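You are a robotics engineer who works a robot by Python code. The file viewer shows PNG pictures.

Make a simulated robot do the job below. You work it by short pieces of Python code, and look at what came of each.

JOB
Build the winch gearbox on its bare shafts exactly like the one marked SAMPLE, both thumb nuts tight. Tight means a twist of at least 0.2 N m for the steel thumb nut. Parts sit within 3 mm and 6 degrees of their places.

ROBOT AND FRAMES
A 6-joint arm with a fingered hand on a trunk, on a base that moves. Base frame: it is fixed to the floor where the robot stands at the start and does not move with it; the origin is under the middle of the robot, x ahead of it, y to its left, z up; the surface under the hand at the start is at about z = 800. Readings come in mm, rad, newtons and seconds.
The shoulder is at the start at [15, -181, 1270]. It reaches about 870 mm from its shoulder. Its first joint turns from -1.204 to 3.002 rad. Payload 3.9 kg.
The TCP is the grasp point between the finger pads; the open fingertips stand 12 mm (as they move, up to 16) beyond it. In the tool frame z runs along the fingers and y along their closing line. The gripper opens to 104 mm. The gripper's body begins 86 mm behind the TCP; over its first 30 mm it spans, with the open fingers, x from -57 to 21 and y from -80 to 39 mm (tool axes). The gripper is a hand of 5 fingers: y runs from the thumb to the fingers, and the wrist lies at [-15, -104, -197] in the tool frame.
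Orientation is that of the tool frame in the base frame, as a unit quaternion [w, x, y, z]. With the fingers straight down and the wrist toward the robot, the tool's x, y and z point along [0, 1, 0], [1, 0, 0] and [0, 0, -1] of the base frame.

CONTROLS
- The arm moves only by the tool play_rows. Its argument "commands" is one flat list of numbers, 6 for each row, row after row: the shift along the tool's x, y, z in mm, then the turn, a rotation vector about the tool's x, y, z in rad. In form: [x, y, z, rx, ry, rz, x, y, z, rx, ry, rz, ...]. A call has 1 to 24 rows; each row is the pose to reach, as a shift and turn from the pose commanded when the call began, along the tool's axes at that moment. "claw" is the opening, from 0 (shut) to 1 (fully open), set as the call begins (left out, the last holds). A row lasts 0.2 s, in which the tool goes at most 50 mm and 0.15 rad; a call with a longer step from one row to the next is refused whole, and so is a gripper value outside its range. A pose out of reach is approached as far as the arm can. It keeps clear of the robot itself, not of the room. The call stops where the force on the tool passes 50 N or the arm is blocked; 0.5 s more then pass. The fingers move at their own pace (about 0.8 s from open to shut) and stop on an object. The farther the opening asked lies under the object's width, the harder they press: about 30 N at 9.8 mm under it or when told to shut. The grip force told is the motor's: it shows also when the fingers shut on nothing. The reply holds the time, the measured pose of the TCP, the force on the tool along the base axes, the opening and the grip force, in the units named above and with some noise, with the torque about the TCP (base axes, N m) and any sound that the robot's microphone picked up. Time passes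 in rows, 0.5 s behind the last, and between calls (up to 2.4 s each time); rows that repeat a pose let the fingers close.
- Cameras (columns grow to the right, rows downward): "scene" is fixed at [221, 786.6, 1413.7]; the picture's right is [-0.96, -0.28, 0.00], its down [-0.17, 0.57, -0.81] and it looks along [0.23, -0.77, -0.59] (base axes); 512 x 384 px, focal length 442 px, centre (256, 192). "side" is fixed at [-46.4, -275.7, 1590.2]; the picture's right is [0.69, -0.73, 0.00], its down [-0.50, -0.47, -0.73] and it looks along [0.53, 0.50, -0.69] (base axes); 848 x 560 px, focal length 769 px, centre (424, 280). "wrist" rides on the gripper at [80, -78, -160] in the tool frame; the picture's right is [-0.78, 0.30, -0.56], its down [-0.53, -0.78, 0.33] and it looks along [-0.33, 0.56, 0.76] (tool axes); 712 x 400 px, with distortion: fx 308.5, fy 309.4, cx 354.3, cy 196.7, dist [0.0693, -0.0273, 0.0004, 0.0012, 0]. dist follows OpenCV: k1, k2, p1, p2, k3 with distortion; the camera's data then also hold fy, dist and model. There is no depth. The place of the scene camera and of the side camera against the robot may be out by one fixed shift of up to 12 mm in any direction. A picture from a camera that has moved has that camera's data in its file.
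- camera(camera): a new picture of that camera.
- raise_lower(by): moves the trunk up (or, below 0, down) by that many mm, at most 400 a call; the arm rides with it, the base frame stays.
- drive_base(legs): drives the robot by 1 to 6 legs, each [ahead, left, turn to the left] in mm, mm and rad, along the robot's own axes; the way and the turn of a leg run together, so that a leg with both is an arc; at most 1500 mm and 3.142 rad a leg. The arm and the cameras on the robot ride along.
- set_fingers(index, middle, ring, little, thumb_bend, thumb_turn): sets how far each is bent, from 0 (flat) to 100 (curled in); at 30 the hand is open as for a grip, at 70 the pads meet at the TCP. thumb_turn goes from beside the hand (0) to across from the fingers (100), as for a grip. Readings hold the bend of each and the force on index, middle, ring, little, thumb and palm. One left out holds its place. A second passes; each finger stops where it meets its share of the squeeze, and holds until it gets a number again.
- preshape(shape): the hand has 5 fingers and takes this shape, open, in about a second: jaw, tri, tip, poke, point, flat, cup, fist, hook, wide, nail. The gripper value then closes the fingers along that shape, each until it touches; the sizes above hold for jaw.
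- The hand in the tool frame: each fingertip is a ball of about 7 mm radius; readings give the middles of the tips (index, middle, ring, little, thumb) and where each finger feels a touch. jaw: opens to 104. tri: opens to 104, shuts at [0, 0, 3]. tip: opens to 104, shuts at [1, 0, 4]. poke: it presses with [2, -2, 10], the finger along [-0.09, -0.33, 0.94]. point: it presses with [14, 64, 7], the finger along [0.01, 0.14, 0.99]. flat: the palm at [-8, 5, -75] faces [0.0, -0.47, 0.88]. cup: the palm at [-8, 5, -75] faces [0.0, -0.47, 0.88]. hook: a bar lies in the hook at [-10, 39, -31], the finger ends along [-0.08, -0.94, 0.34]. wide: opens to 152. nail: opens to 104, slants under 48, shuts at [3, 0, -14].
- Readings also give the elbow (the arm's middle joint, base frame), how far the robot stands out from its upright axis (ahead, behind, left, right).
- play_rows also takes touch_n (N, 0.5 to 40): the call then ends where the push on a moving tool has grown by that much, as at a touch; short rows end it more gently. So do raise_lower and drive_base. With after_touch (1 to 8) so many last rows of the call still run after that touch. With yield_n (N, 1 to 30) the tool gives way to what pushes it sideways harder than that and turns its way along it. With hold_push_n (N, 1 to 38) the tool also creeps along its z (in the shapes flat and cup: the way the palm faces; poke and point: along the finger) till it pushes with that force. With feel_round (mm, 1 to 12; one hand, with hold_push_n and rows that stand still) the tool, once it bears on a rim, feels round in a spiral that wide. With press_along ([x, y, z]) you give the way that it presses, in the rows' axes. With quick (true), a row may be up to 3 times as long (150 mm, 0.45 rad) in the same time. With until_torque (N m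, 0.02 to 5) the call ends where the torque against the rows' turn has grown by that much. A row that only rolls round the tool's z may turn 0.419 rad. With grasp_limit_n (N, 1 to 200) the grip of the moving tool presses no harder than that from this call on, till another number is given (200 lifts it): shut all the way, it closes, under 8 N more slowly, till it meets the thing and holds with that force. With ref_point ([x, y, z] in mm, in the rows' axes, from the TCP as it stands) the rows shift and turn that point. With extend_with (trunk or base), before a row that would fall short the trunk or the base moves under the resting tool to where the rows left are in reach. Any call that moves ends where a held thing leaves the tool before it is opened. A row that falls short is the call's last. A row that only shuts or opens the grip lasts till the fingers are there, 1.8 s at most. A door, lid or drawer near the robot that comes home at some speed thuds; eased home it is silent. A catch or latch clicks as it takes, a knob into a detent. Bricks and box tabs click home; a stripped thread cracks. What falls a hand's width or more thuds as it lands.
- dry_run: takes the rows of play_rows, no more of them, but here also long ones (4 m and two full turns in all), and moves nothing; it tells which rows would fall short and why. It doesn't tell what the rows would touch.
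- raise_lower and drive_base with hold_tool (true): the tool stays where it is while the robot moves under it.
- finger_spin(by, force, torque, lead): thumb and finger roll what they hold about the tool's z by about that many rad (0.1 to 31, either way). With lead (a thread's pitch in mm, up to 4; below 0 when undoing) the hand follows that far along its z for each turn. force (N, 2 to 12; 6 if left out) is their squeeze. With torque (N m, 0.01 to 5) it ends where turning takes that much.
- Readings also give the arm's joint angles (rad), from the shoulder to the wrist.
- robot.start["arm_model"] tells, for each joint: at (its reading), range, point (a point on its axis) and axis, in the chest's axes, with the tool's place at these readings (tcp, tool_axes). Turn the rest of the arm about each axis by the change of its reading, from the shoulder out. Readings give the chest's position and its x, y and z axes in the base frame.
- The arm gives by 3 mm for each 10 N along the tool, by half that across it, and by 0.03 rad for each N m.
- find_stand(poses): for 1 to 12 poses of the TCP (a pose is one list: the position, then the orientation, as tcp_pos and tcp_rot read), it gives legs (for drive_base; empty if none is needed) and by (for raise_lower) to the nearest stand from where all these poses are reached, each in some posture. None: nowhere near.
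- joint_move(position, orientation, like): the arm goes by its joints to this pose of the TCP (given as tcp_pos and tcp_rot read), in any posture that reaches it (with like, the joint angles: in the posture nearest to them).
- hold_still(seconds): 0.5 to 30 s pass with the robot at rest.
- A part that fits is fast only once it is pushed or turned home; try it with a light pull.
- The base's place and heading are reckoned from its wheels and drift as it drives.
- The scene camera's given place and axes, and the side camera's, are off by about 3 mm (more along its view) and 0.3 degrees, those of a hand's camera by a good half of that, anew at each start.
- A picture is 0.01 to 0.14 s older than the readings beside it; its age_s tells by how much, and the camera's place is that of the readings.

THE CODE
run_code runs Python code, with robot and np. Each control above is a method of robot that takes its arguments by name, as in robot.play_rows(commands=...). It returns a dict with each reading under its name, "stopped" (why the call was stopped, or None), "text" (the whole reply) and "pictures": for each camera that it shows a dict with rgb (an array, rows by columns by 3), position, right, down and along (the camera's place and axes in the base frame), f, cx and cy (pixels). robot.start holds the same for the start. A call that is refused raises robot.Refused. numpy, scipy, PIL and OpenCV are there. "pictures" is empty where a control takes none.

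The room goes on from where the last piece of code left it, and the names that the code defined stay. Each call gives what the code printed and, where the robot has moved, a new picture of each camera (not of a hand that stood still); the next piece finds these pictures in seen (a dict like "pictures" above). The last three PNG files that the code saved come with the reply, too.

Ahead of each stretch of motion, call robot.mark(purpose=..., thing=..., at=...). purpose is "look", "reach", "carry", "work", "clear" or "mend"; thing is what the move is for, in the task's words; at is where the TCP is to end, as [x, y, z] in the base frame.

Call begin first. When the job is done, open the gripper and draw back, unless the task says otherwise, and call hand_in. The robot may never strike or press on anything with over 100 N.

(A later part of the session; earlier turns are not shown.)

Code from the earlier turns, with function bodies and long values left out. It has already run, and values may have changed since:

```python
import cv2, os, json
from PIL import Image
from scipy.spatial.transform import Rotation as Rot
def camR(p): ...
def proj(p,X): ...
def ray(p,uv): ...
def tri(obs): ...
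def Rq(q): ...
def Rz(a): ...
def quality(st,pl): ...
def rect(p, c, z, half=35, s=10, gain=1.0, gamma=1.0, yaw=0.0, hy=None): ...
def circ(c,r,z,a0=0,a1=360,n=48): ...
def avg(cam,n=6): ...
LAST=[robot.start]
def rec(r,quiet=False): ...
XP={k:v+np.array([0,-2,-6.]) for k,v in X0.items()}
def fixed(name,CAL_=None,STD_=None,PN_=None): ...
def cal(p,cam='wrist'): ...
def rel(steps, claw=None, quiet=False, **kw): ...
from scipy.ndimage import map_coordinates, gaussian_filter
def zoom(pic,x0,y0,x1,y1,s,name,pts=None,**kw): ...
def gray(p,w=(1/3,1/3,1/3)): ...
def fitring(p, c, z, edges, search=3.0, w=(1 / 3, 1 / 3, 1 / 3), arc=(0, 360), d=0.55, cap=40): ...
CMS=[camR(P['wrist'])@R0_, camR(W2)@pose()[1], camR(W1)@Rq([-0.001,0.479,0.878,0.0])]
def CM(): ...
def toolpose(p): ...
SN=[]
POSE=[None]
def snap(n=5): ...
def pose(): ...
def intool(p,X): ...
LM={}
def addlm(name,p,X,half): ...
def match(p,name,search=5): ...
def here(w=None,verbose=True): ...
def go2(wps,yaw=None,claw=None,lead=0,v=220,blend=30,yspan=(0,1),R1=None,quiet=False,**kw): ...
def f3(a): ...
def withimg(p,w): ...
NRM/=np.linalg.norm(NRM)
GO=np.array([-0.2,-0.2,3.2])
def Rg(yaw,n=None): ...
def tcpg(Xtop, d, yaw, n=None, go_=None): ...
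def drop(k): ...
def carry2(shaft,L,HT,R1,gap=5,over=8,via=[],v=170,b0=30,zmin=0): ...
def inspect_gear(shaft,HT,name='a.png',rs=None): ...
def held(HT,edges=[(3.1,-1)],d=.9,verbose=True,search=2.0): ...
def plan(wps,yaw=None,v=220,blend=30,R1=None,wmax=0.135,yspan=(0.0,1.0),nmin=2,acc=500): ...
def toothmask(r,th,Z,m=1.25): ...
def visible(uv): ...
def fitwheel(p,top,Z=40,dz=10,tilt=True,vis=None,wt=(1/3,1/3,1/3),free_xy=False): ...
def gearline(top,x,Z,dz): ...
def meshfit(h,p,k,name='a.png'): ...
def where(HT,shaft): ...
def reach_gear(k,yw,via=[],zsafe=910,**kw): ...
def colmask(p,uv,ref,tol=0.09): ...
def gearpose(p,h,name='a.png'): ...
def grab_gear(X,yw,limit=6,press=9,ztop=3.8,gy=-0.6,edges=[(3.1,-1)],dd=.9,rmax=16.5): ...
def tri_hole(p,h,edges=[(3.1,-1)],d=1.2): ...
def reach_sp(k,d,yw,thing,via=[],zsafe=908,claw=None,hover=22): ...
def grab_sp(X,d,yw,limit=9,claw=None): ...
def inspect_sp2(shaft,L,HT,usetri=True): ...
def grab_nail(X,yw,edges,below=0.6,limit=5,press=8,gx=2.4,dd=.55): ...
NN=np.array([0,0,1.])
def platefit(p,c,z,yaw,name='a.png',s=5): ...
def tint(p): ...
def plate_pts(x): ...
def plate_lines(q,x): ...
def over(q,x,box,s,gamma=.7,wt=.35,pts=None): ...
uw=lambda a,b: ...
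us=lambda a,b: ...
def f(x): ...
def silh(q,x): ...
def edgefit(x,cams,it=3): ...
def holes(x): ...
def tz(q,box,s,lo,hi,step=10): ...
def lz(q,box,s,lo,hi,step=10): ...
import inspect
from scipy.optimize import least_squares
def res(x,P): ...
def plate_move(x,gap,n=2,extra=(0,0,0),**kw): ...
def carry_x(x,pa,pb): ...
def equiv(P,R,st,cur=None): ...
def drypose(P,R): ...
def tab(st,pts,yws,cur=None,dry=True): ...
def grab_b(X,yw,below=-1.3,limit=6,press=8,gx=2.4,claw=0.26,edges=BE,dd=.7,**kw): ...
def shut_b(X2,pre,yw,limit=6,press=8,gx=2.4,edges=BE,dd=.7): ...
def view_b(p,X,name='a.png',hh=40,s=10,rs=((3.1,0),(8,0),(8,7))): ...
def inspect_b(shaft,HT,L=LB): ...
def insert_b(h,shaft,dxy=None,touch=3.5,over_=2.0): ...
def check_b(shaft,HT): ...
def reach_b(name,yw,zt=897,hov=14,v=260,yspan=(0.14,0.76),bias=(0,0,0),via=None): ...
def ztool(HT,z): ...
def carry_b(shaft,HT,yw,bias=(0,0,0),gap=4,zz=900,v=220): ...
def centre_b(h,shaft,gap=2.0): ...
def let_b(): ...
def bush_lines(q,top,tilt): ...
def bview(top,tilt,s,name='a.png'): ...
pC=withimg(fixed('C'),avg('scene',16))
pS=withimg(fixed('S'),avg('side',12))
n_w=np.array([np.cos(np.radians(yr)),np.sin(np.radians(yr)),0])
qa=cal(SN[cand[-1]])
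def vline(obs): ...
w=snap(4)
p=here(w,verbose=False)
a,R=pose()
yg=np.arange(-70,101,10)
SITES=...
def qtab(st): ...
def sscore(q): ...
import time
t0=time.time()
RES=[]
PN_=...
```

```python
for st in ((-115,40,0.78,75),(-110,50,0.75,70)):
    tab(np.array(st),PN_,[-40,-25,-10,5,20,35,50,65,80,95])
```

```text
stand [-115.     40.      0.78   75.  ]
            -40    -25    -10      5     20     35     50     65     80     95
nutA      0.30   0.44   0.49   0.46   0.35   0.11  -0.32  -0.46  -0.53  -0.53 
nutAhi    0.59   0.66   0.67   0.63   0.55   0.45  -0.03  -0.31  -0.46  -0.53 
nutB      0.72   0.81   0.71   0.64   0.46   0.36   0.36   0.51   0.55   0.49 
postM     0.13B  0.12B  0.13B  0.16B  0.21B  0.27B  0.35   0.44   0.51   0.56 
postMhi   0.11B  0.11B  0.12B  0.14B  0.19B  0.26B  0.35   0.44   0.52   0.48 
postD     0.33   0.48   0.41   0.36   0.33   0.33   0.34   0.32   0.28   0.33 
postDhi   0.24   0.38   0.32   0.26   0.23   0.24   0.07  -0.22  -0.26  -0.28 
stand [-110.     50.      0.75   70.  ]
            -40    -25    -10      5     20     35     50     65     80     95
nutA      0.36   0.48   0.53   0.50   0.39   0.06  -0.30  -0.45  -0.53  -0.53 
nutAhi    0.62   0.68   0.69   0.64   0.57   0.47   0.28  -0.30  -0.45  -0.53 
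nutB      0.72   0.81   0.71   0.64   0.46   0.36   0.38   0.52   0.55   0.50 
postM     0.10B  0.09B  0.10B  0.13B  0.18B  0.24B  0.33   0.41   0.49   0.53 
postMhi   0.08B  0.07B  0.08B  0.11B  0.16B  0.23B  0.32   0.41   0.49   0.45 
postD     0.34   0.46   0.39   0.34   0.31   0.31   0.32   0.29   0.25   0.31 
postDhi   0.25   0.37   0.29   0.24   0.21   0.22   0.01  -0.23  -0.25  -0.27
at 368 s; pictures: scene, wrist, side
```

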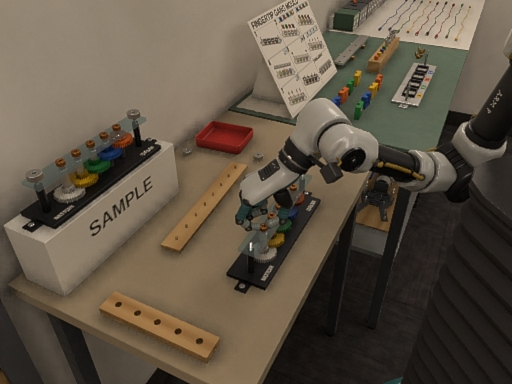

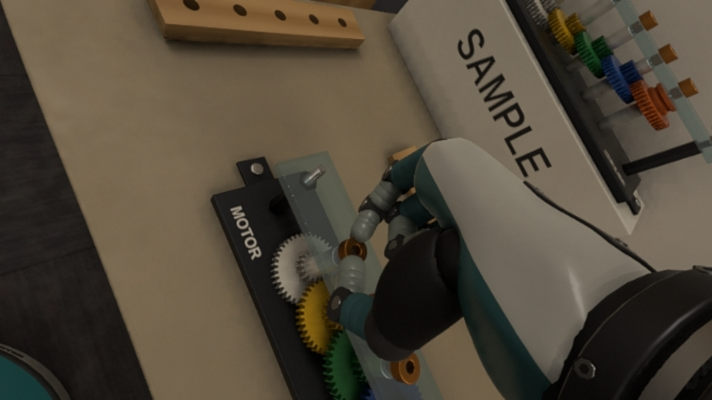

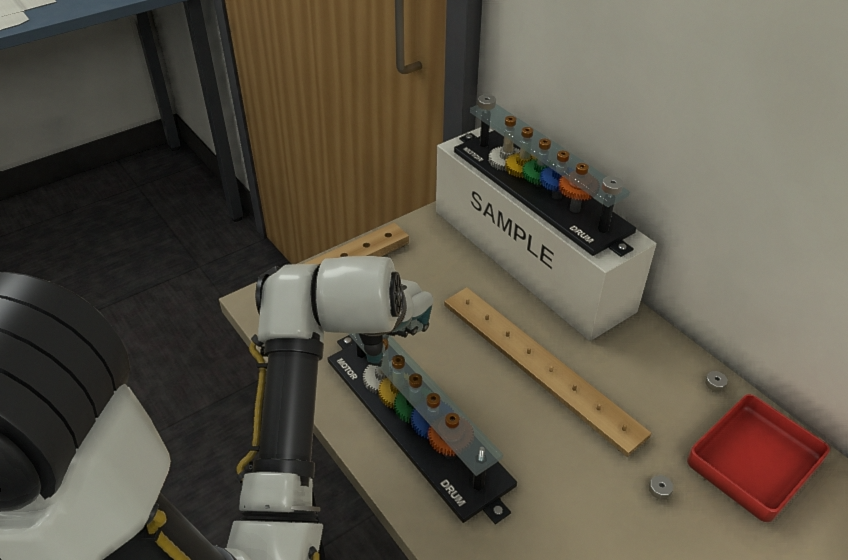

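```python
let_b()
robot.mark(purpose='clear',thing='bushing',at=f3(pose()[0]+[0,0,80]))
rec(robot.raise_lower(by=80)); print(LAST[0]['trunk travel left (down, up)'])
w=snap(8); pA=here(w); aA=pose()
cur=np.array(LAST[0]['robot x, y, heading']); tgt=np.array([-120,40,0.77]); th=tgt[2]-cur[2]
dl=(Rz(-cur[2])@np.r_[tgt[:2]-cur[:2],0])[:2]; V=np.array([[np.sin(th),-(1-np.cos(th))],[1-np.cos(th),np.sin(th)]])/th; leg=np.linalg.solve(V,dl); print(leg,th)
robot.mark(purpose='reach',thing='thumb nut',at=f3(XP['nutB']))
rec(robot.drive_base(legs=[[float(leg[0]),float(leg[1]),float(th)]])); print(LAST[0]['robot x, y, heading'])
w=snap(8); p0_=cal(w); ob=[]
for n in LM:
    X,m=match(p0_,n,20)
    if m>0.7: ob.append((n,X-LM[n][0],m)); print(n,np.round(X-LM[n][0],1),round(float(m),2))
```

```text
26.5 [0.1, 0.0, 0.0, 0.0, 0.0, 0.0] None
t 371.0 stop: None tcp [377.  195.8 944.3] yaw 28.2 tilt [-0.003 -0.001] F [0.3, -0.8, 0.0] w 26.5 gf 0.0 ff [0.0, 0.1, 0.0, 0.1, 0.1, 0.1]
[-446.0, 12.0]
locate 6 rms 0.17 [] [-0.4 -0.3 -0.3 -0.2 -0.6  5.2]
[-100.56677581 -137.44630513] 0.19900000000000007
t 373.5 stop: None tcp [377.7 123.9 945.9] yaw 39.7 tilt [-0.002  0.001] F [-0.3, 0.9, 0.7] w 26.5 gf 0.0 ff [0.0, 0.1, 0.1, 0.0, 0.1, 0.0]
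[-121.6, 41.0, 0.773]
M [ 0.2 -3.8  0. ] 0.97
OT [ 0.1 -3.9  0. ] 0.97
R [ 0.1 -3.9  0. ] 0.98
postM [ 7.9 -5.2  0. ] 0.84
cornerMb [-0.2 -4.   0. ] 0.99
screwM [-0.3 -4.4  0. ] 0.87
screwM/8 [ 0.2 -4.2  0. ] 0.89
at 374 s; pictures: scene, wrist, side
```

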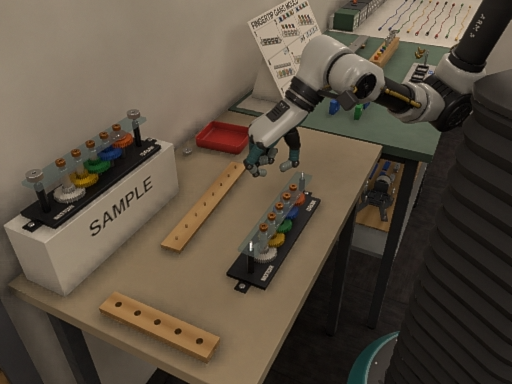

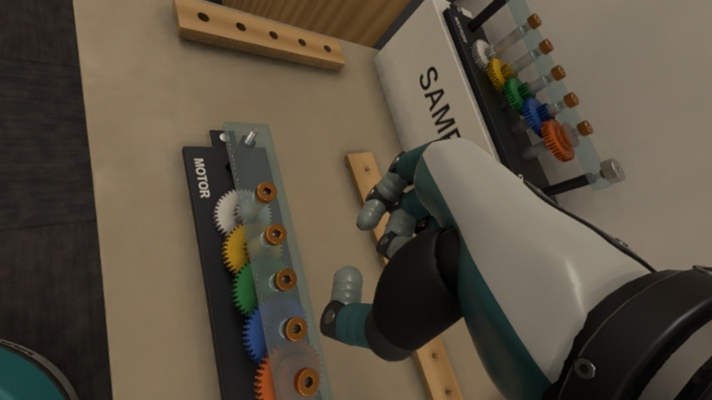

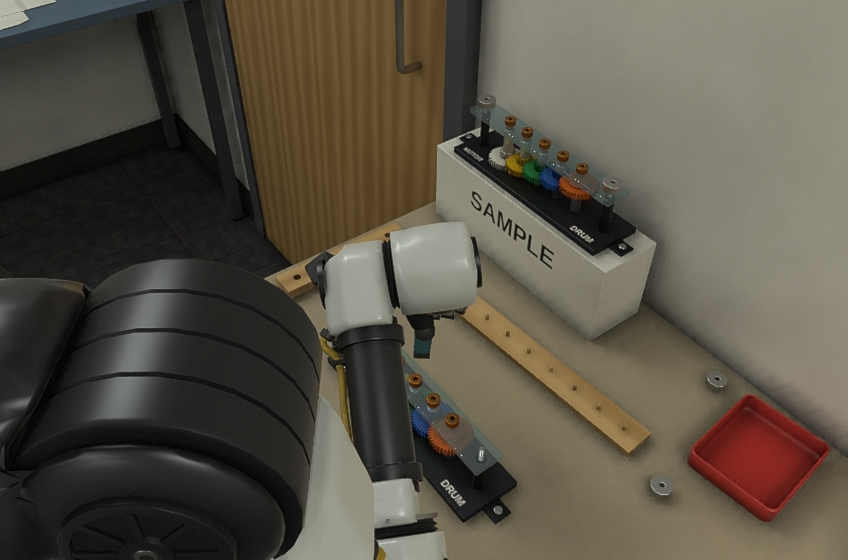

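```python
OB=[(LM[n][0],proj(p0_,LM[n][0]+d)[0]) for n,d,m in ob if n!='postM']
for k in ('sh1','sh2','sh3','sh4','sh5'):
    X0=np.r_[XP[k][:2],880.0]; X,sc=fitring(p0_,X0+[0,-4,0],880.0,[(3.1,-1),(7.8,0)],d=.7,search=4); print(k,np.round(X-X0,2),round(sc)); OB.append((X0,proj(p0_,X)[0]))
def drift_cam(q,d):
    Rr=Rz(d[2]); c=np.array([370.,130,0]); q=dict(q); q['position']=Rr@(np.array(q['position'])-c)+c+[d[0],d[1],d[3]]
    for k in ('right','down','along'): q[k]=Rr@np.array(q[k])
    return q
so=least_squares(lambda d:np.r_[np.concatenate([proj(drift_cam(p0_,d),X)[0]-uv for X,uv in OB]),d[3]*0.5],np.zeros(4),loss='soft_l1',f_scale=.4,x_scale=[1,1,.003,1]); print(so.x,np.round(so.fun,1))
q=drift_cam(p0_,so.x)
Image.fromarray(zoom(q,420,0,660,200,6,None,gamma=.7,pts=[proj(q,XP[k])[0] for k in ('s_nutD','s_B1','s_B2','s_B3','s_B4','s_B5')])).save('a.png')
```

```text
sh1 [-0.2  -3.75  0.  ] 35
sh2 [-0.1 -3.8  0. ] 32
sh3 [-0.2 -4.1  0. ] 35
sh4 [-0.85 -4.15  0.  ] 40
sh5 [-0.45 -3.95  0.  ] 42
[ 3.57162027e-01  3.97752786e+00  2.94045931e-03 -6.84062670e-02] [-0.1  0.1 -0.1  0.  -0.1  0.1  0.3  0.1  0.3 -0.4 -0.1 -0.1  0.2  0.2
 -0.1  0.3 -0.2 -0.1  0.4 -0.6 -0.1  0.1 -0. ]
at 374 s; pictures: a.png
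```

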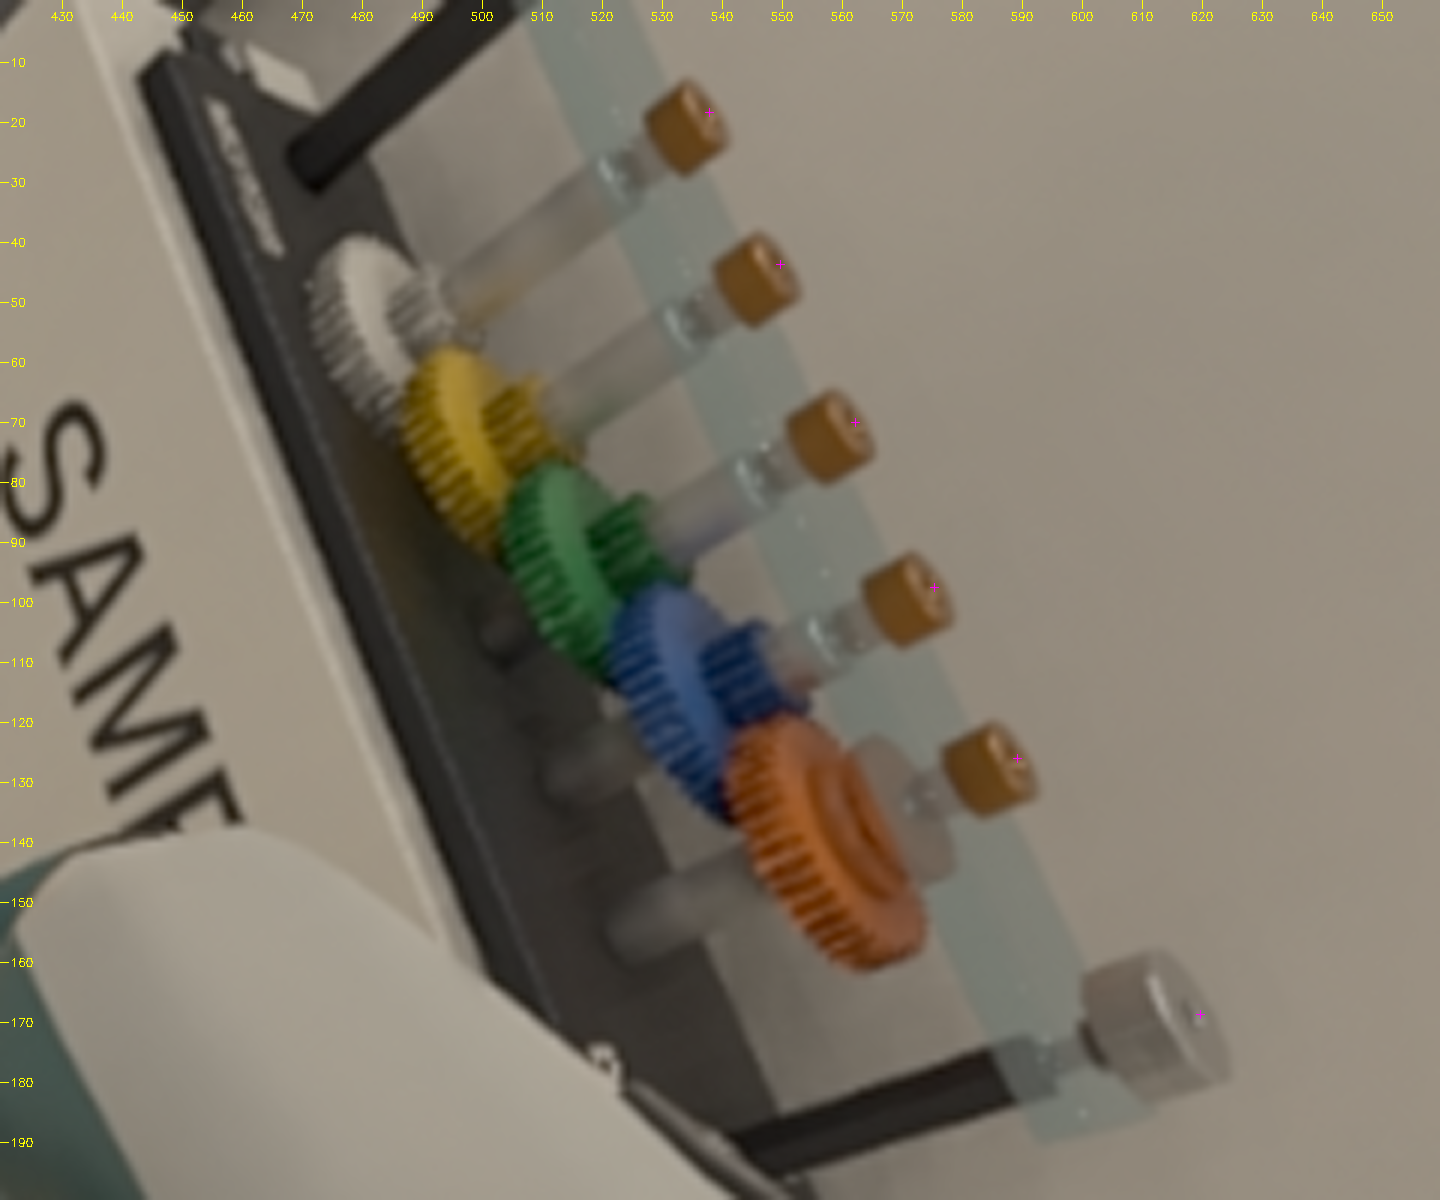

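```python
DRIFT=np.r_[so.x[:3],0]
_avg0=avg
def avg(cam,n=6):
    q=_avg0(cam,n)
    return drift_cam(q,DRIFT) if cam=='wrist' else q
def rawpose():
    r=LAST[0]; Rr=Rz(DRIFT[2]); c=np.array([370.,130,0]); return Rr@(np.array(r['tcp_pos'],float)-c)+c+[DRIFT[0],DRIFT[1],0],Rr@Rq(r['tcp_rot'])
def pose():
    if POSE[0] is not None and POSE[0][0]==LAST[0]['clock']: return POSE[0][1].copy(),POSE[0][2].copy()
    return rawpose()
def snap(n=5):
    w=avg('wrist',n); r=LAST[0]; CMS.append(camR(w)@rawpose()[1]); w['read']=r; SN.append(w)
    POSE[0]=(r['clock'],)+toolpose(w); return w
for k in ('postM','postD','nutA'): drop(k)
w=snap(8); p=here(w); print(pose()[0],rawpose()[0])
for k in ('sh1','sh2','sh3','sh4','sh5'): addlm('B'+k,p,np.r_[XP[k][:2],880.0],6)
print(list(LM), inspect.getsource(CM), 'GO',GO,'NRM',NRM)
ST0=np.array([-121.6,41.0,0.773,73.])
tab(ST0,{'nutB':(483,-147,813),'nutBhi':(483,-147,900),'mid':(440,50,915),'postM':(386.5,246,882),'postMhi':(386.5,246,915)},[5,20,35,50,65,80,95])
```

```text
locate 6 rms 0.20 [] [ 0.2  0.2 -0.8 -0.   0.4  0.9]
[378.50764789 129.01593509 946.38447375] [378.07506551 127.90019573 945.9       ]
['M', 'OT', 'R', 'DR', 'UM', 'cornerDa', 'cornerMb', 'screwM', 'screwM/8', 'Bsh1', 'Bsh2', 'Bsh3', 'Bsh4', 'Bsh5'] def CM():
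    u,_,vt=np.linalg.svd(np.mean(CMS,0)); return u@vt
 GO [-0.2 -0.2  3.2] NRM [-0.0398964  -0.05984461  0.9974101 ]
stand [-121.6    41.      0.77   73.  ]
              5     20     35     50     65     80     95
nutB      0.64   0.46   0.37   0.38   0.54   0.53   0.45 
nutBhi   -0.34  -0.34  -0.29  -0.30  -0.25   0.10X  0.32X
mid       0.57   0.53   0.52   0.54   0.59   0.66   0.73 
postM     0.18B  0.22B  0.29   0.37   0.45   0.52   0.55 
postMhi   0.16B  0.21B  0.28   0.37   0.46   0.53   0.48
at 374 s; pictures: scene, wrist, side
```

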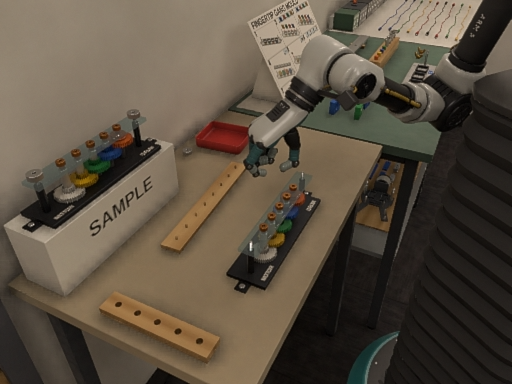

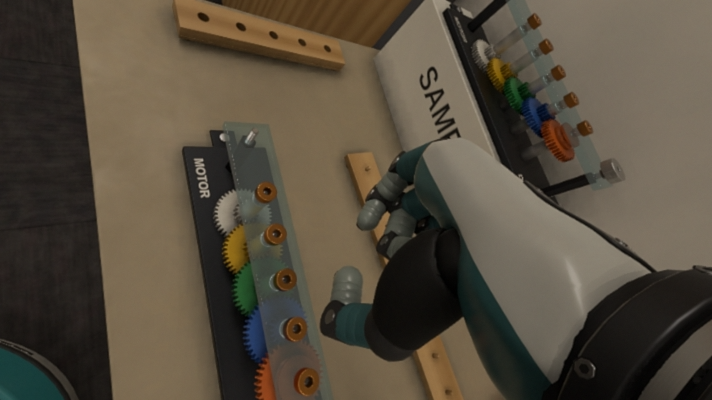

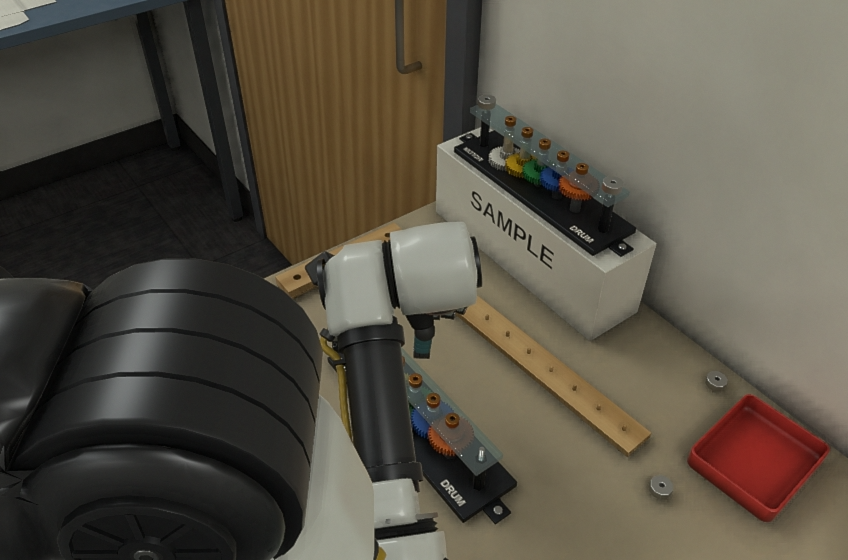

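```python
tab(ST0,{'B813':(483,-147,813),'B835':(483,-147,835),'B855':(483,-147,855),'B875':(483,-147,875),'y-100':(470,-100,870),'y-60':(455,-60,890),'y-20':(445,-20,915),'y20':(430,20,930)},[-25,-10,5,20,35,50,65,80],dry=False)
```

```text
stand [-121.6    41.      0.77   73.  ]
            -25    -10      5     20     35     50     65     80
B813      0.82   0.73   0.64   0.46   0.37   0.38   0.54   0.53 
B835      0.78   0.67   0.50   0.33   0.24   0.27   0.39   0.49 
B855      0.69   0.52   0.31   0.14   0.07  -0.21   0.22   0.41 
B875      0.52   0.28  -0.07  -0.22  -0.23  -0.07   0.08   0.29 
y-100     0.68   0.65   0.44   0.23   0.10   0.06   0.14   0.34 
y-60      0.54   0.59   0.53   0.30   0.11   0.01  -0.02   0.24 
y-20      0.41   0.53   0.49   0.41   0.19   0.03  -0.04   0.21 
y20       0.33   0.47   0.45   0.43   0.43   0.30   0.25   0.33
at 374 s; pictures: none, as the robot has not moved
```

```python
robot.mark(purpose='reach',thing='thumb nut',at=f3(XP['nutB']))
ok=pose(); rec(robot.preshape(shape='tip')); POSE[0]=(LAST[0]['clock'],)+ok; print(LAST[0]['fingertips'])
yw=5; GT=np.array([1.0,0,3.5]); t=tcpg(XP['nutB'],-18,yw,NN,GT)
go2([[435,10,925],[t[0]-4,t[1]+20,862],t],R1=Rg(yw,NN),claw=0.37,v=230,blend=[50,20],yspan=(0,0.6))
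print(LAST[0]['fingertips'])
w=snap(8); p=here(w); X,sc=fitring(p,XP['nutB'],814.3,[(2.8,-1)],d=.8,search=6); print(X-XP['nutB'],sc,intool(p,X))
view_b(p,X,'a.png',hh=50,s=10,rs=((2.8,0),(13,0),(13,11),(13,14)));
```

```text
t 374.4 stop: None tcp [377.8 124.1 946.1] yaw 39.7 tilt [-0.002  0.001] F [0.2, 0.0, -0.2] w 92.1 gf 0.1 ff [0.0, 0.1, 0.1, 0.0, 0.0, 0.0]
[[-1.2, 57.8, 2.8], [-10.2, -3.7, -48.4], [-25.5, -6.7, -54.6], [-37.3, -7.9, -62.8], [1.2, -57.6, 1.9]]
t 377.3 stop: None tcp [ 483.1 -151.3  834.1] yaw 4.8 tilt [-0.003 -0.003] F [-0.5, -0.2, -1.0] w 37.9 gf 0.1 ff [0.0, 0.0, 0.0, 0.1, 0.1, 0.0]
[[0.2, 25.7, 4.0], [-9.4, -3.8, -46.7], [-25.5, -6.7, -54.6], [-36.1, -7.5, -61.7], [-0.2, -26.9, 2.9]]
few landmarks []
[ 2.15        0.65       -0.00773002] 25.34242820739746 [ 2.17615752  1.04314546 21.77226749]
at 377 s; pictures: scene, wrist, side, a.png
```

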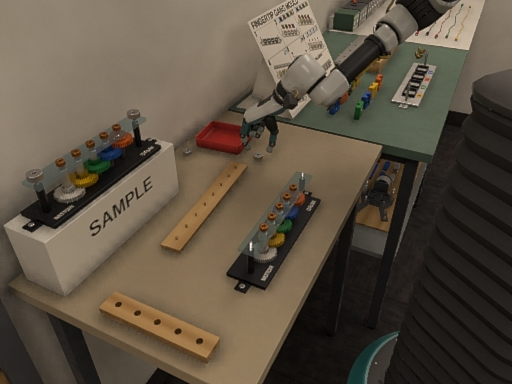

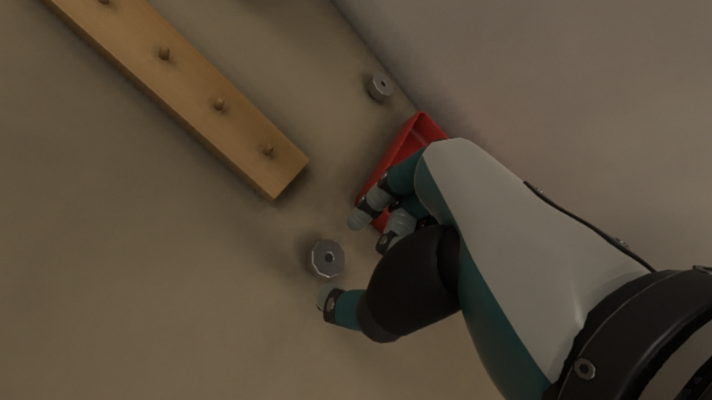

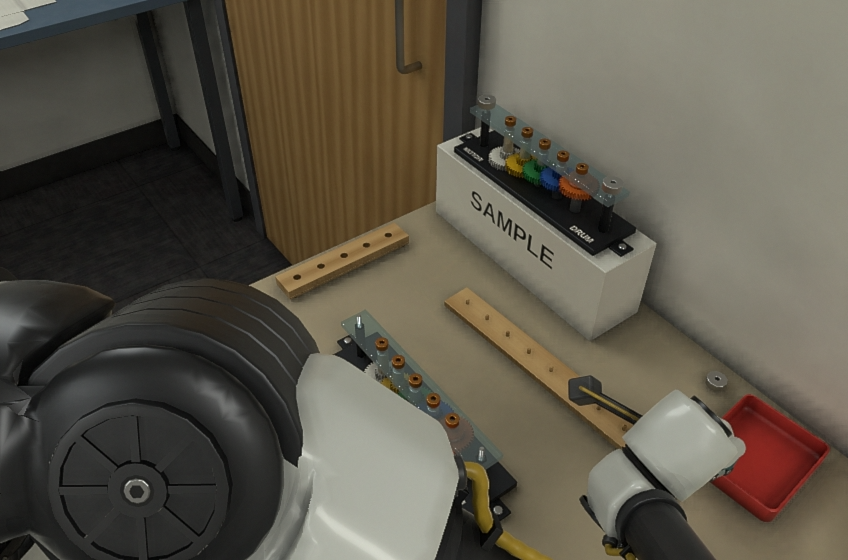

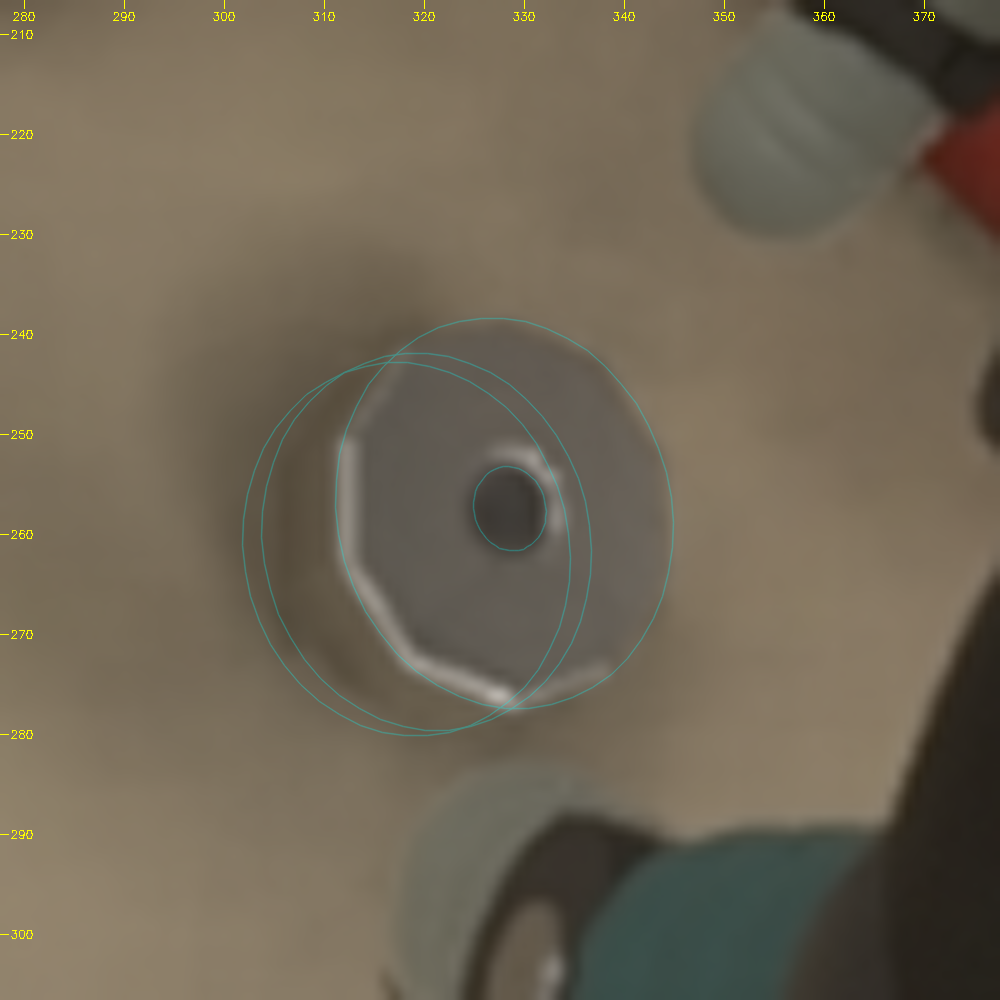

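```python
def fitnut(p,X,search=2.0,d=0.6,Rc=12.9,N=10,verbose=True):
    g=gray(p); best=None
    def pts(c,a,off):
        k=np.arange(N)[:,None]; u=np.linspace(-.33,.33,5)[None]; an=a+2*np.pi*k/N; ap=Rc*np.cos(np.pi/N)+off; sl=2*Rc*np.sin(np.pi/N)
        return np.stack([c[0]+ap*np.cos(an)-u*sl*np.sin(an),c[1]+ap*np.sin(an)+u*sl*np.cos(an),0*an+0*u+c[2]],-1).reshape(-1,3)
    def sc(c,a):
        v=[map_coordinates(g,proj(p,pts(c,a,o))[:,::-1].T,order=1,mode='nearest').reshape(N,-1).mean(1) for o in (-d,d)]
        return (25*np.tanh(np.abs(v[0]-v[1])/25)).mean()
    As=np.radians(np.arange(0,36,1.)); s_=[sc(X,a) for a in As]
    return np.degrees(As[int(np.argmax(s_))]),np.round(s_,1)
im=rect(p,X,814.3,22,20,gamma=.6); o=im.copy(); cv2.circle(o,(440,440),260,(255,0,255),1,cv2.LINE_AA); cv2.circle(o,(440,440),56,(255,0,255),1,cv2.LINE_AA)
Image.fromarray(cv2.addWeighted(o,.4,im,.6,0)).save('a.png'); print(fitnut(p,X))
```

```text
(np.float64(12.000000000000002), array([6.4, 6.9, 7.3, 7.6, 7.6, 7.9, 8.1, 8.4, 9. , 9.2, 9.3, 9.5, 9.5,
       9.5, 9.3, 8.9, 8.4, 8. , 7.8, 7.5, 7. , 6.5, 6.1, 5.7, 5.8, 5.8,
       5.6, 5.4, 5.5, 5.3, 5.2, 5.3, 5.4, 5.7, 5.9, 6.1], dtype=float32))
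at 377 s; pictures: a.png
```

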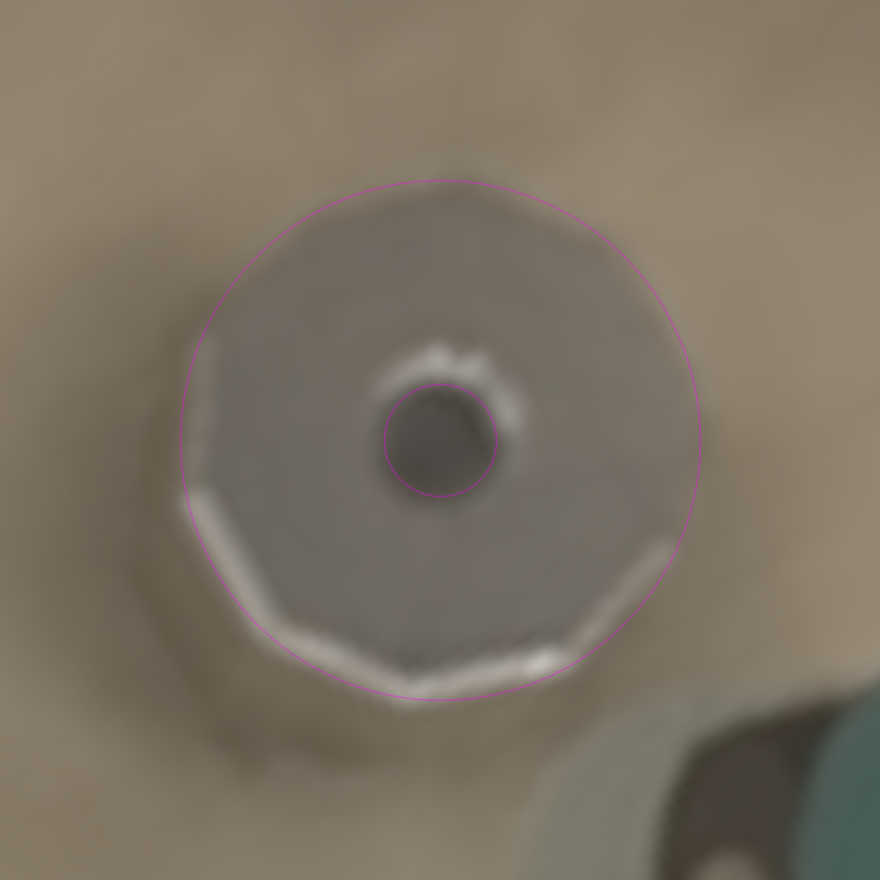

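```python
NE=[(2.9,-1)]; yw=12; GT=np.array([0.4,-0.6,3.5])
def down_to(X,yw,below,g,claw=None,touch=2.5):
    R=Rg(yw,NN); p0,R0=pose(); d=tcpg(X,below,yw,NN,g)-p0; rv=Rot.from_matrix(R@R0.T).as_rotvec()
    st=[(d*[.6,.6,.15],.6),(d*[1,1,.35],1),(d*[1,1,.58],1),(d*[1,1,.8],1),(d*[1,1,.93],1),(d,1)]
    kw={} if claw is None else {'claw':claw}
    rec(robot.play_rows(commands=[float(a) for s_,f_ in st for a in np.r_[s_@R0,rv@R0*f_]],touch_n=touch,**kw)); print(LAST[0].get('touch'),LAST[0]['fingertips'][0],LAST[0]['fingertips'][4])
NR=((2.9,0),(13,0),(13,10))
down_to(X,yw,4.0,GT)
w=snap(8); p=here(w,verbose=False); X2,sc=fitring(p,X,814.3,NE,d=.8,search=4); print(np.round(intool(p,X2),2),round(sc))
pC=withimg(fixed('C'),avg('scene',12))
Image.fromarray(np.hstack([view_b(p,X2,None,hh=45,s=10,rs=NR),zoom(pC,233,125,283,175,18,None,gamma=.7)])).save('a.png')
```

```text
t 379.0 stop: None tcp [ 484.2 -148.   813.2] yaw 11.8 tilt [-0.003 -0.003] F [-0.2, 0.6, -0.1] w 37.9 gf 0.0 ff [0.0, 0.1, 0.1, 0.1, 0.1, 0.0]
None [0.2, 25.7, 4.0] [-0.2, -26.9, 2.9]
few landmarks []
[-0.36 -0.71 -0.06] 22
at 379 s; pictures: scene, wrist, side, a.png
```

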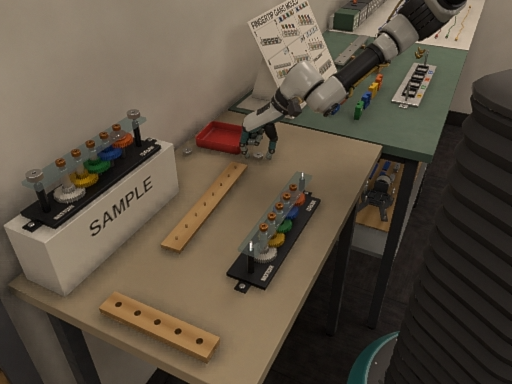

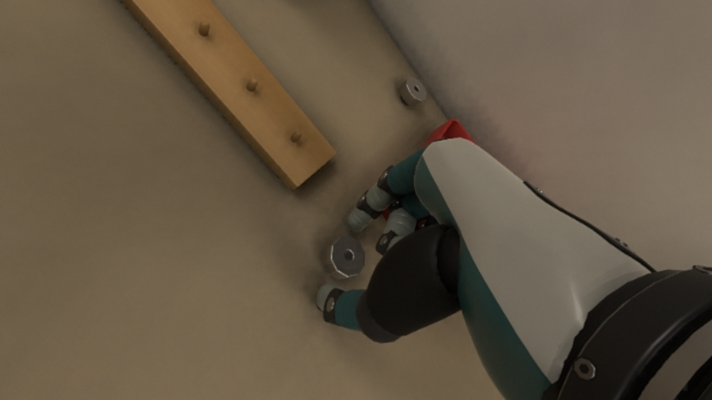

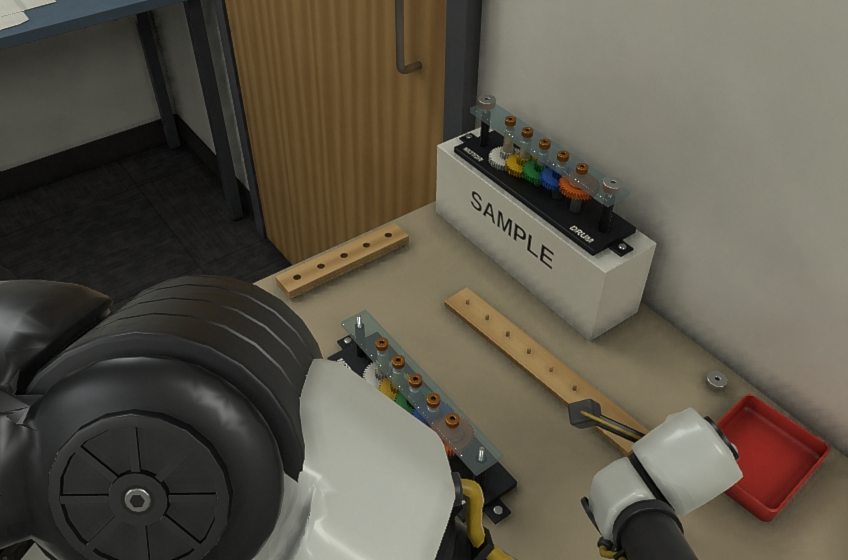

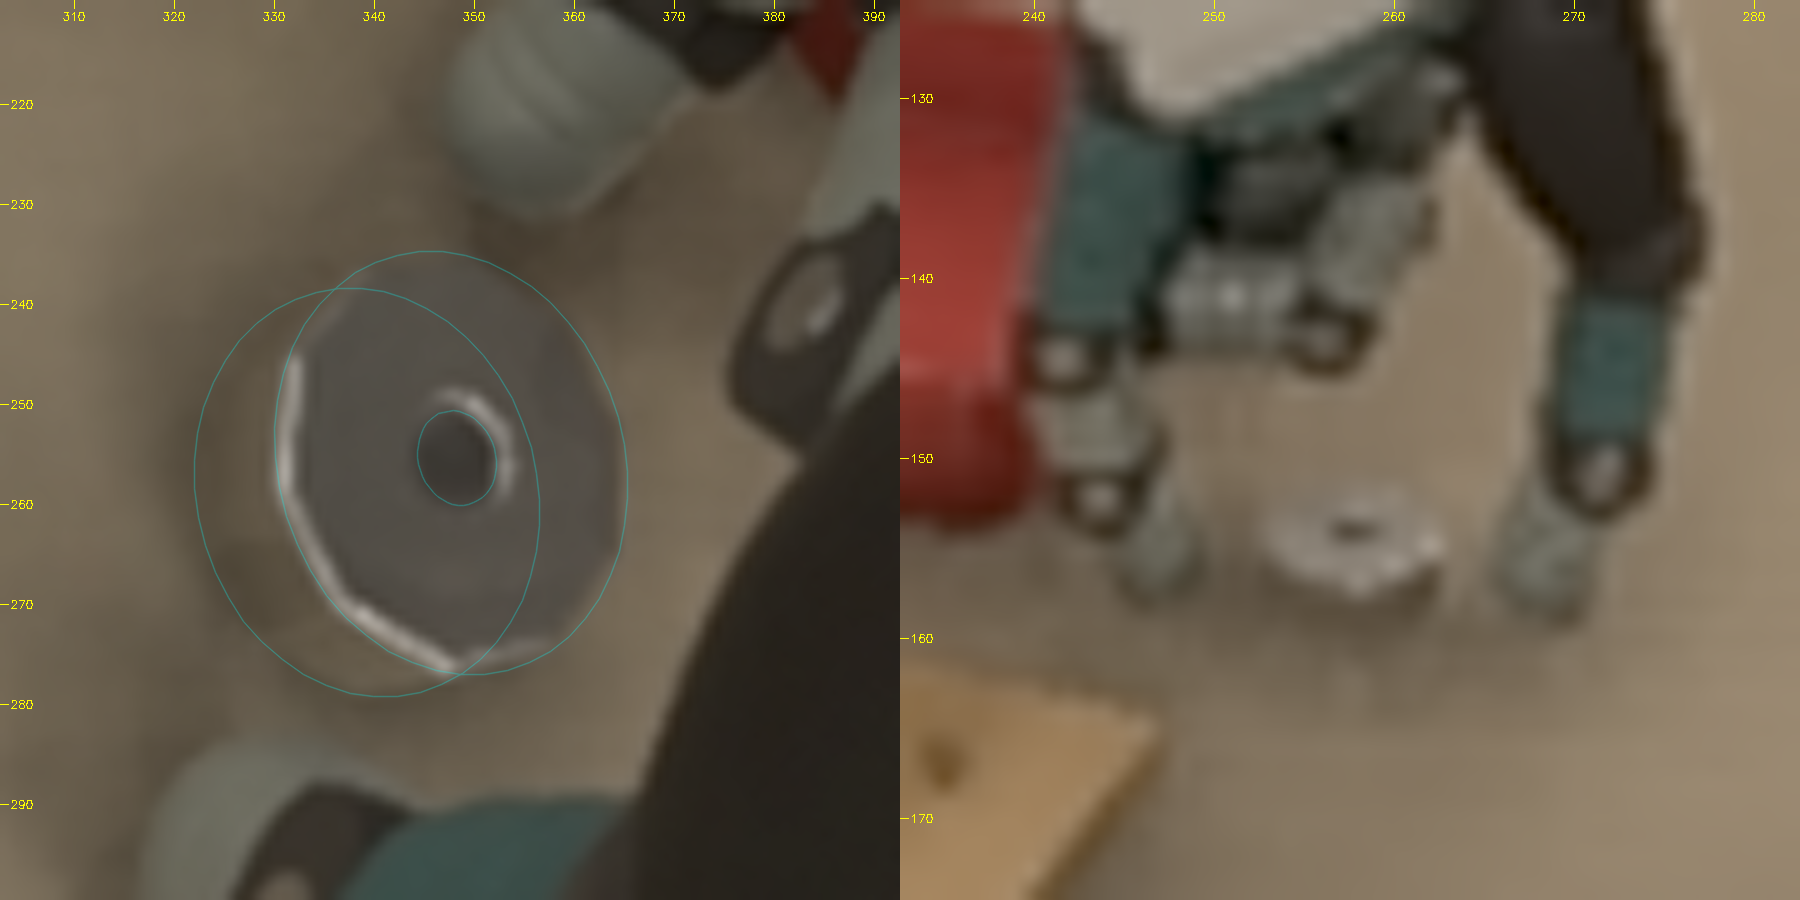

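```python
rec(robot.play_rows(commands=[0.]*6,claw=0.0,grasp_limit_n=12)); print(LAST[0].get('touch'),LAST[0]['fingertips'][0],LAST[0]['fingertips'][4])
w=snap(8); p=here(w,verbose=False); X3,sc=fitring(p,X2,814.3,NE,d=.8,search=4); HT=intool(p,X3); print(np.round(HT,2),round(sc))
pC=withimg(fixed('C'),avg('scene',12))
Image.fromarray(np.hstack([view_b(p,X3,None,hh=45,s=10,rs=NR),zoom(pC,233,125,283,175,18,None,gamma=.7)])).save('a.png')
```

```text
t 380.5 stop: None tcp [ 484.2 -148.   813.1] yaw 11.8 tilt [-0.003 -0.003] F [0.4, -1.0, -0.3] w 19.6 gf 6.2 ff [5.3, 0.0, 0.0, 0.0, 5.3, 0.0]
[[-0.5, 12.6, 4.6], None, None, None, [-1.3, -13.7, 2.6]] [-0.3, 17.4, 3.9] [0.8, -19.2, 3.7]
few landmarks []
[-1.77 -0.13 -0.12] 21
at 381 s; pictures: scene, wrist, side, a.png
```

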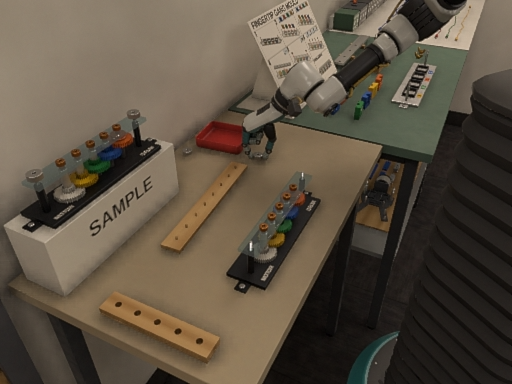

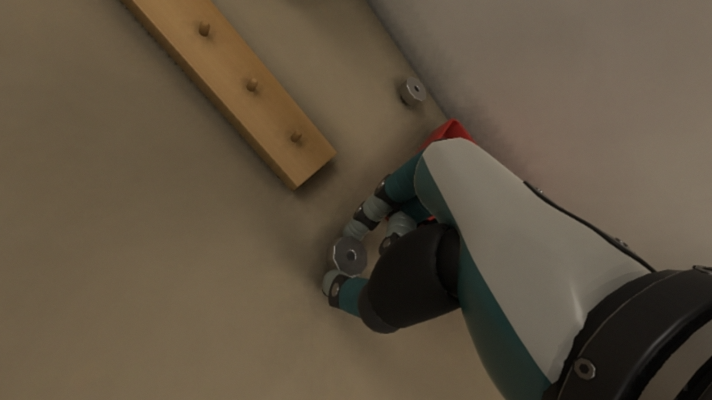

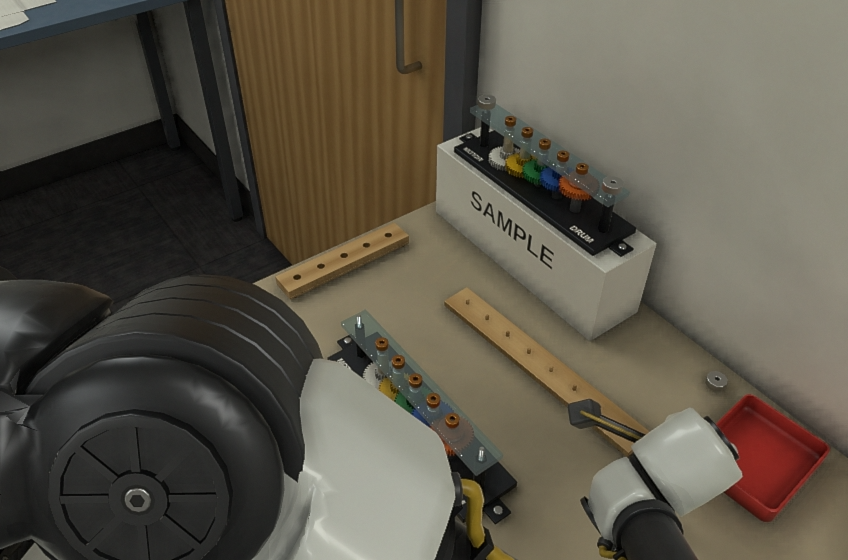

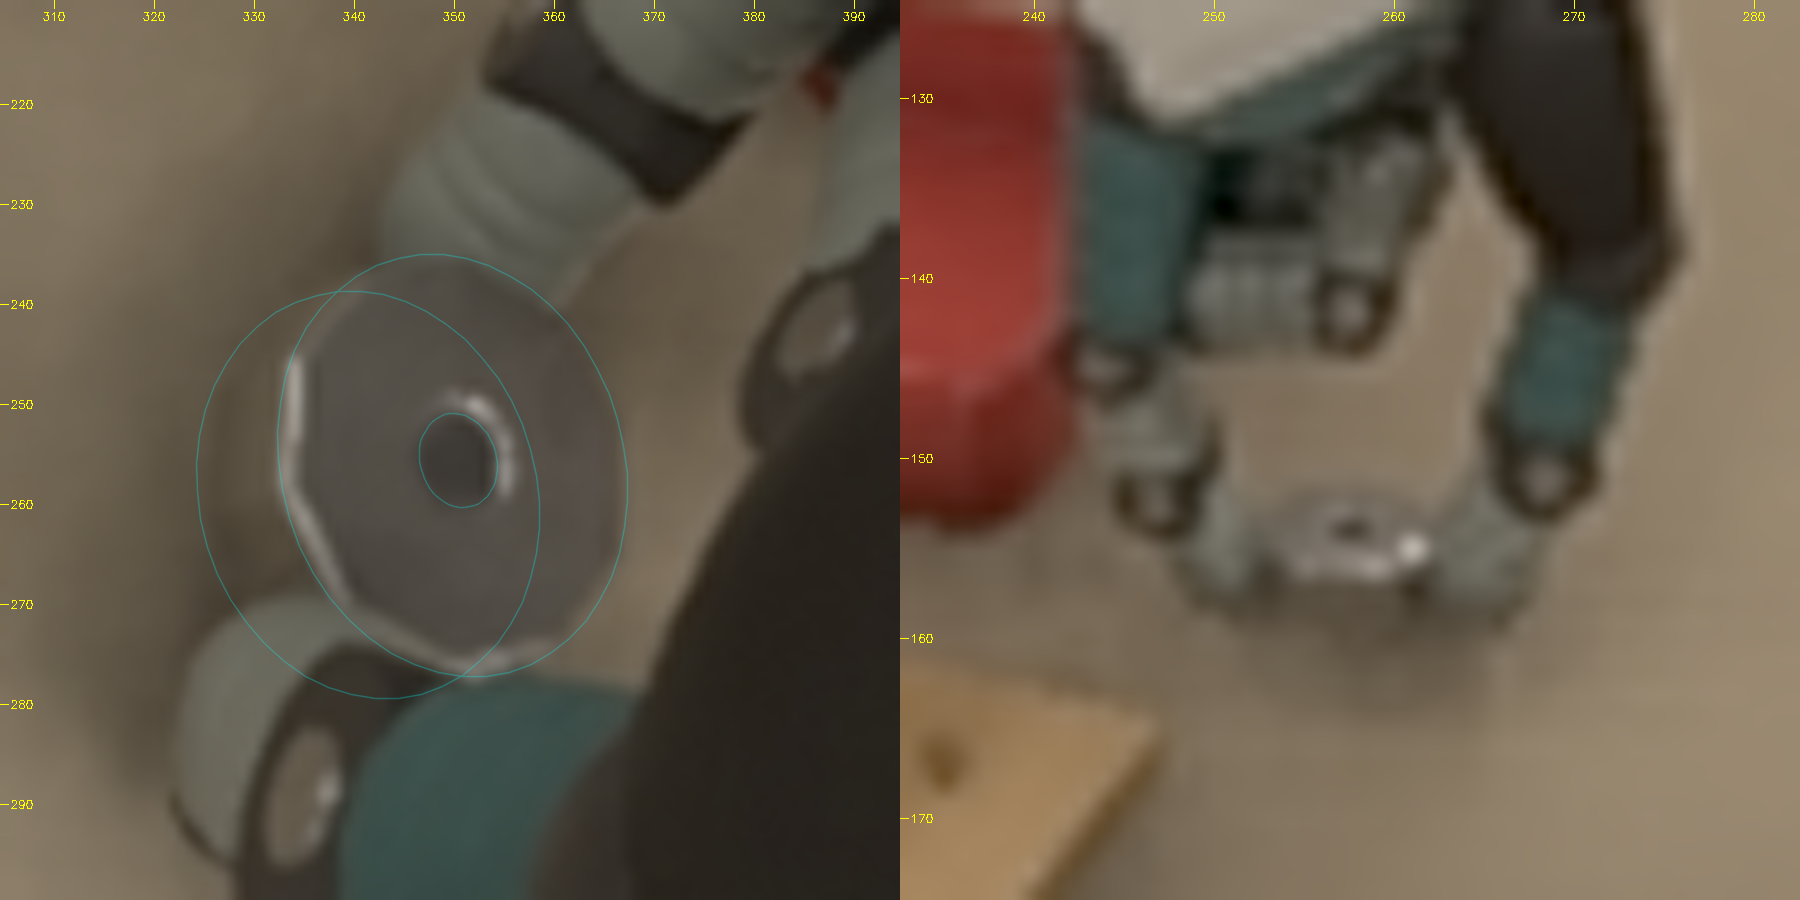

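```python
robot.mark(purpose='carry',thing='thumb nut',at=f3(XP['postM']+[0,0,14]))
rel([[0,0,3],[0,0,8],[0,0.5,15],[-1,2,22],[-2,4,27]]); print(LAST[0].get('touch'),LAST[0]['fingertips'][0],LAST[0]['fingertips'][4])
w=snap(8); p=here(w,verbose=False); a,R=pose(); h,sc=fitring(p,a+R@HT,(a+R@HT)[2],NE,d=.8,search=4); print(np.round(intool(p,h),2),round(sc))
pC=withimg(fixed('C'),avg('scene',12)); c=proj(pC,h)[0]
def nut_lines(q,top,tilt=(0,0)):
    ax=np.array([tilt[0],tilt[1],-1.]); ax/=np.linalg.norm(ax); u=np.cross(ax,[0,1,0]); u/=np.linalg.norm(u); v=np.cross(ax,u); t=np.linspace(0,2*np.pi,49)[:,None]
    return [proj(q,top+ax*d+r_*(np.cos(t)*u+np.sin(t)*v)) for r_,d in ((2.9,0),(12.6,0.3),(12.6,10),(5.5,14))]
def nview(top,tilt=(0,0),post=None,name='a.png',cams=None):
    ims=[]
    for q,hh in cams or ((p,36),(pC,15)):
        c=proj(q,top-[0,0,7])[0]; box=(int(c[0])-hh,int(c[1])-hh,int(c[0])+hh,int(c[1])+hh); k=720//(2*hh)
        L=nut_lines(q,top,tilt)+([proj(q,circ(post,3,post[2]-dz)) for dz in (0.5,11)] if post is not None else [])
        a_=zoom(q,*box,k,None,gamma=.65,step=5); b_=cv2.addWeighted(zoom(q,*box,k,None,gamma=.65,step=5,lines=L),.45,a_,.55,0)
        ims.append(cv2.resize(np.vstack([a_,b_]),(660,1320)))
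    Image.fromarray(np.hstack(ims)).save(name)
nview(h)
```

```text
t 381.9 stop: None tcp [ 482.5 -143.   841.5] yaw 11.8 tilt [ 0.001 -0.006] F [0.0, 0.1, -0.5] w 20.6 gf 5.5 ff [5.1, 0.0, 0.0, 0.1, 5.1, 0.1]
[[-0.6, 13.2, 4.0], None, None, None, [-1.5, -12.9, 3.0]] [-0.3, 17.4, 3.9] [0.8, -19.2, 3.7]
few landmarks []
[-2.03  0.12 -0.12] 24
at 382 s; pictures: scene, wrist, side, a.png
```

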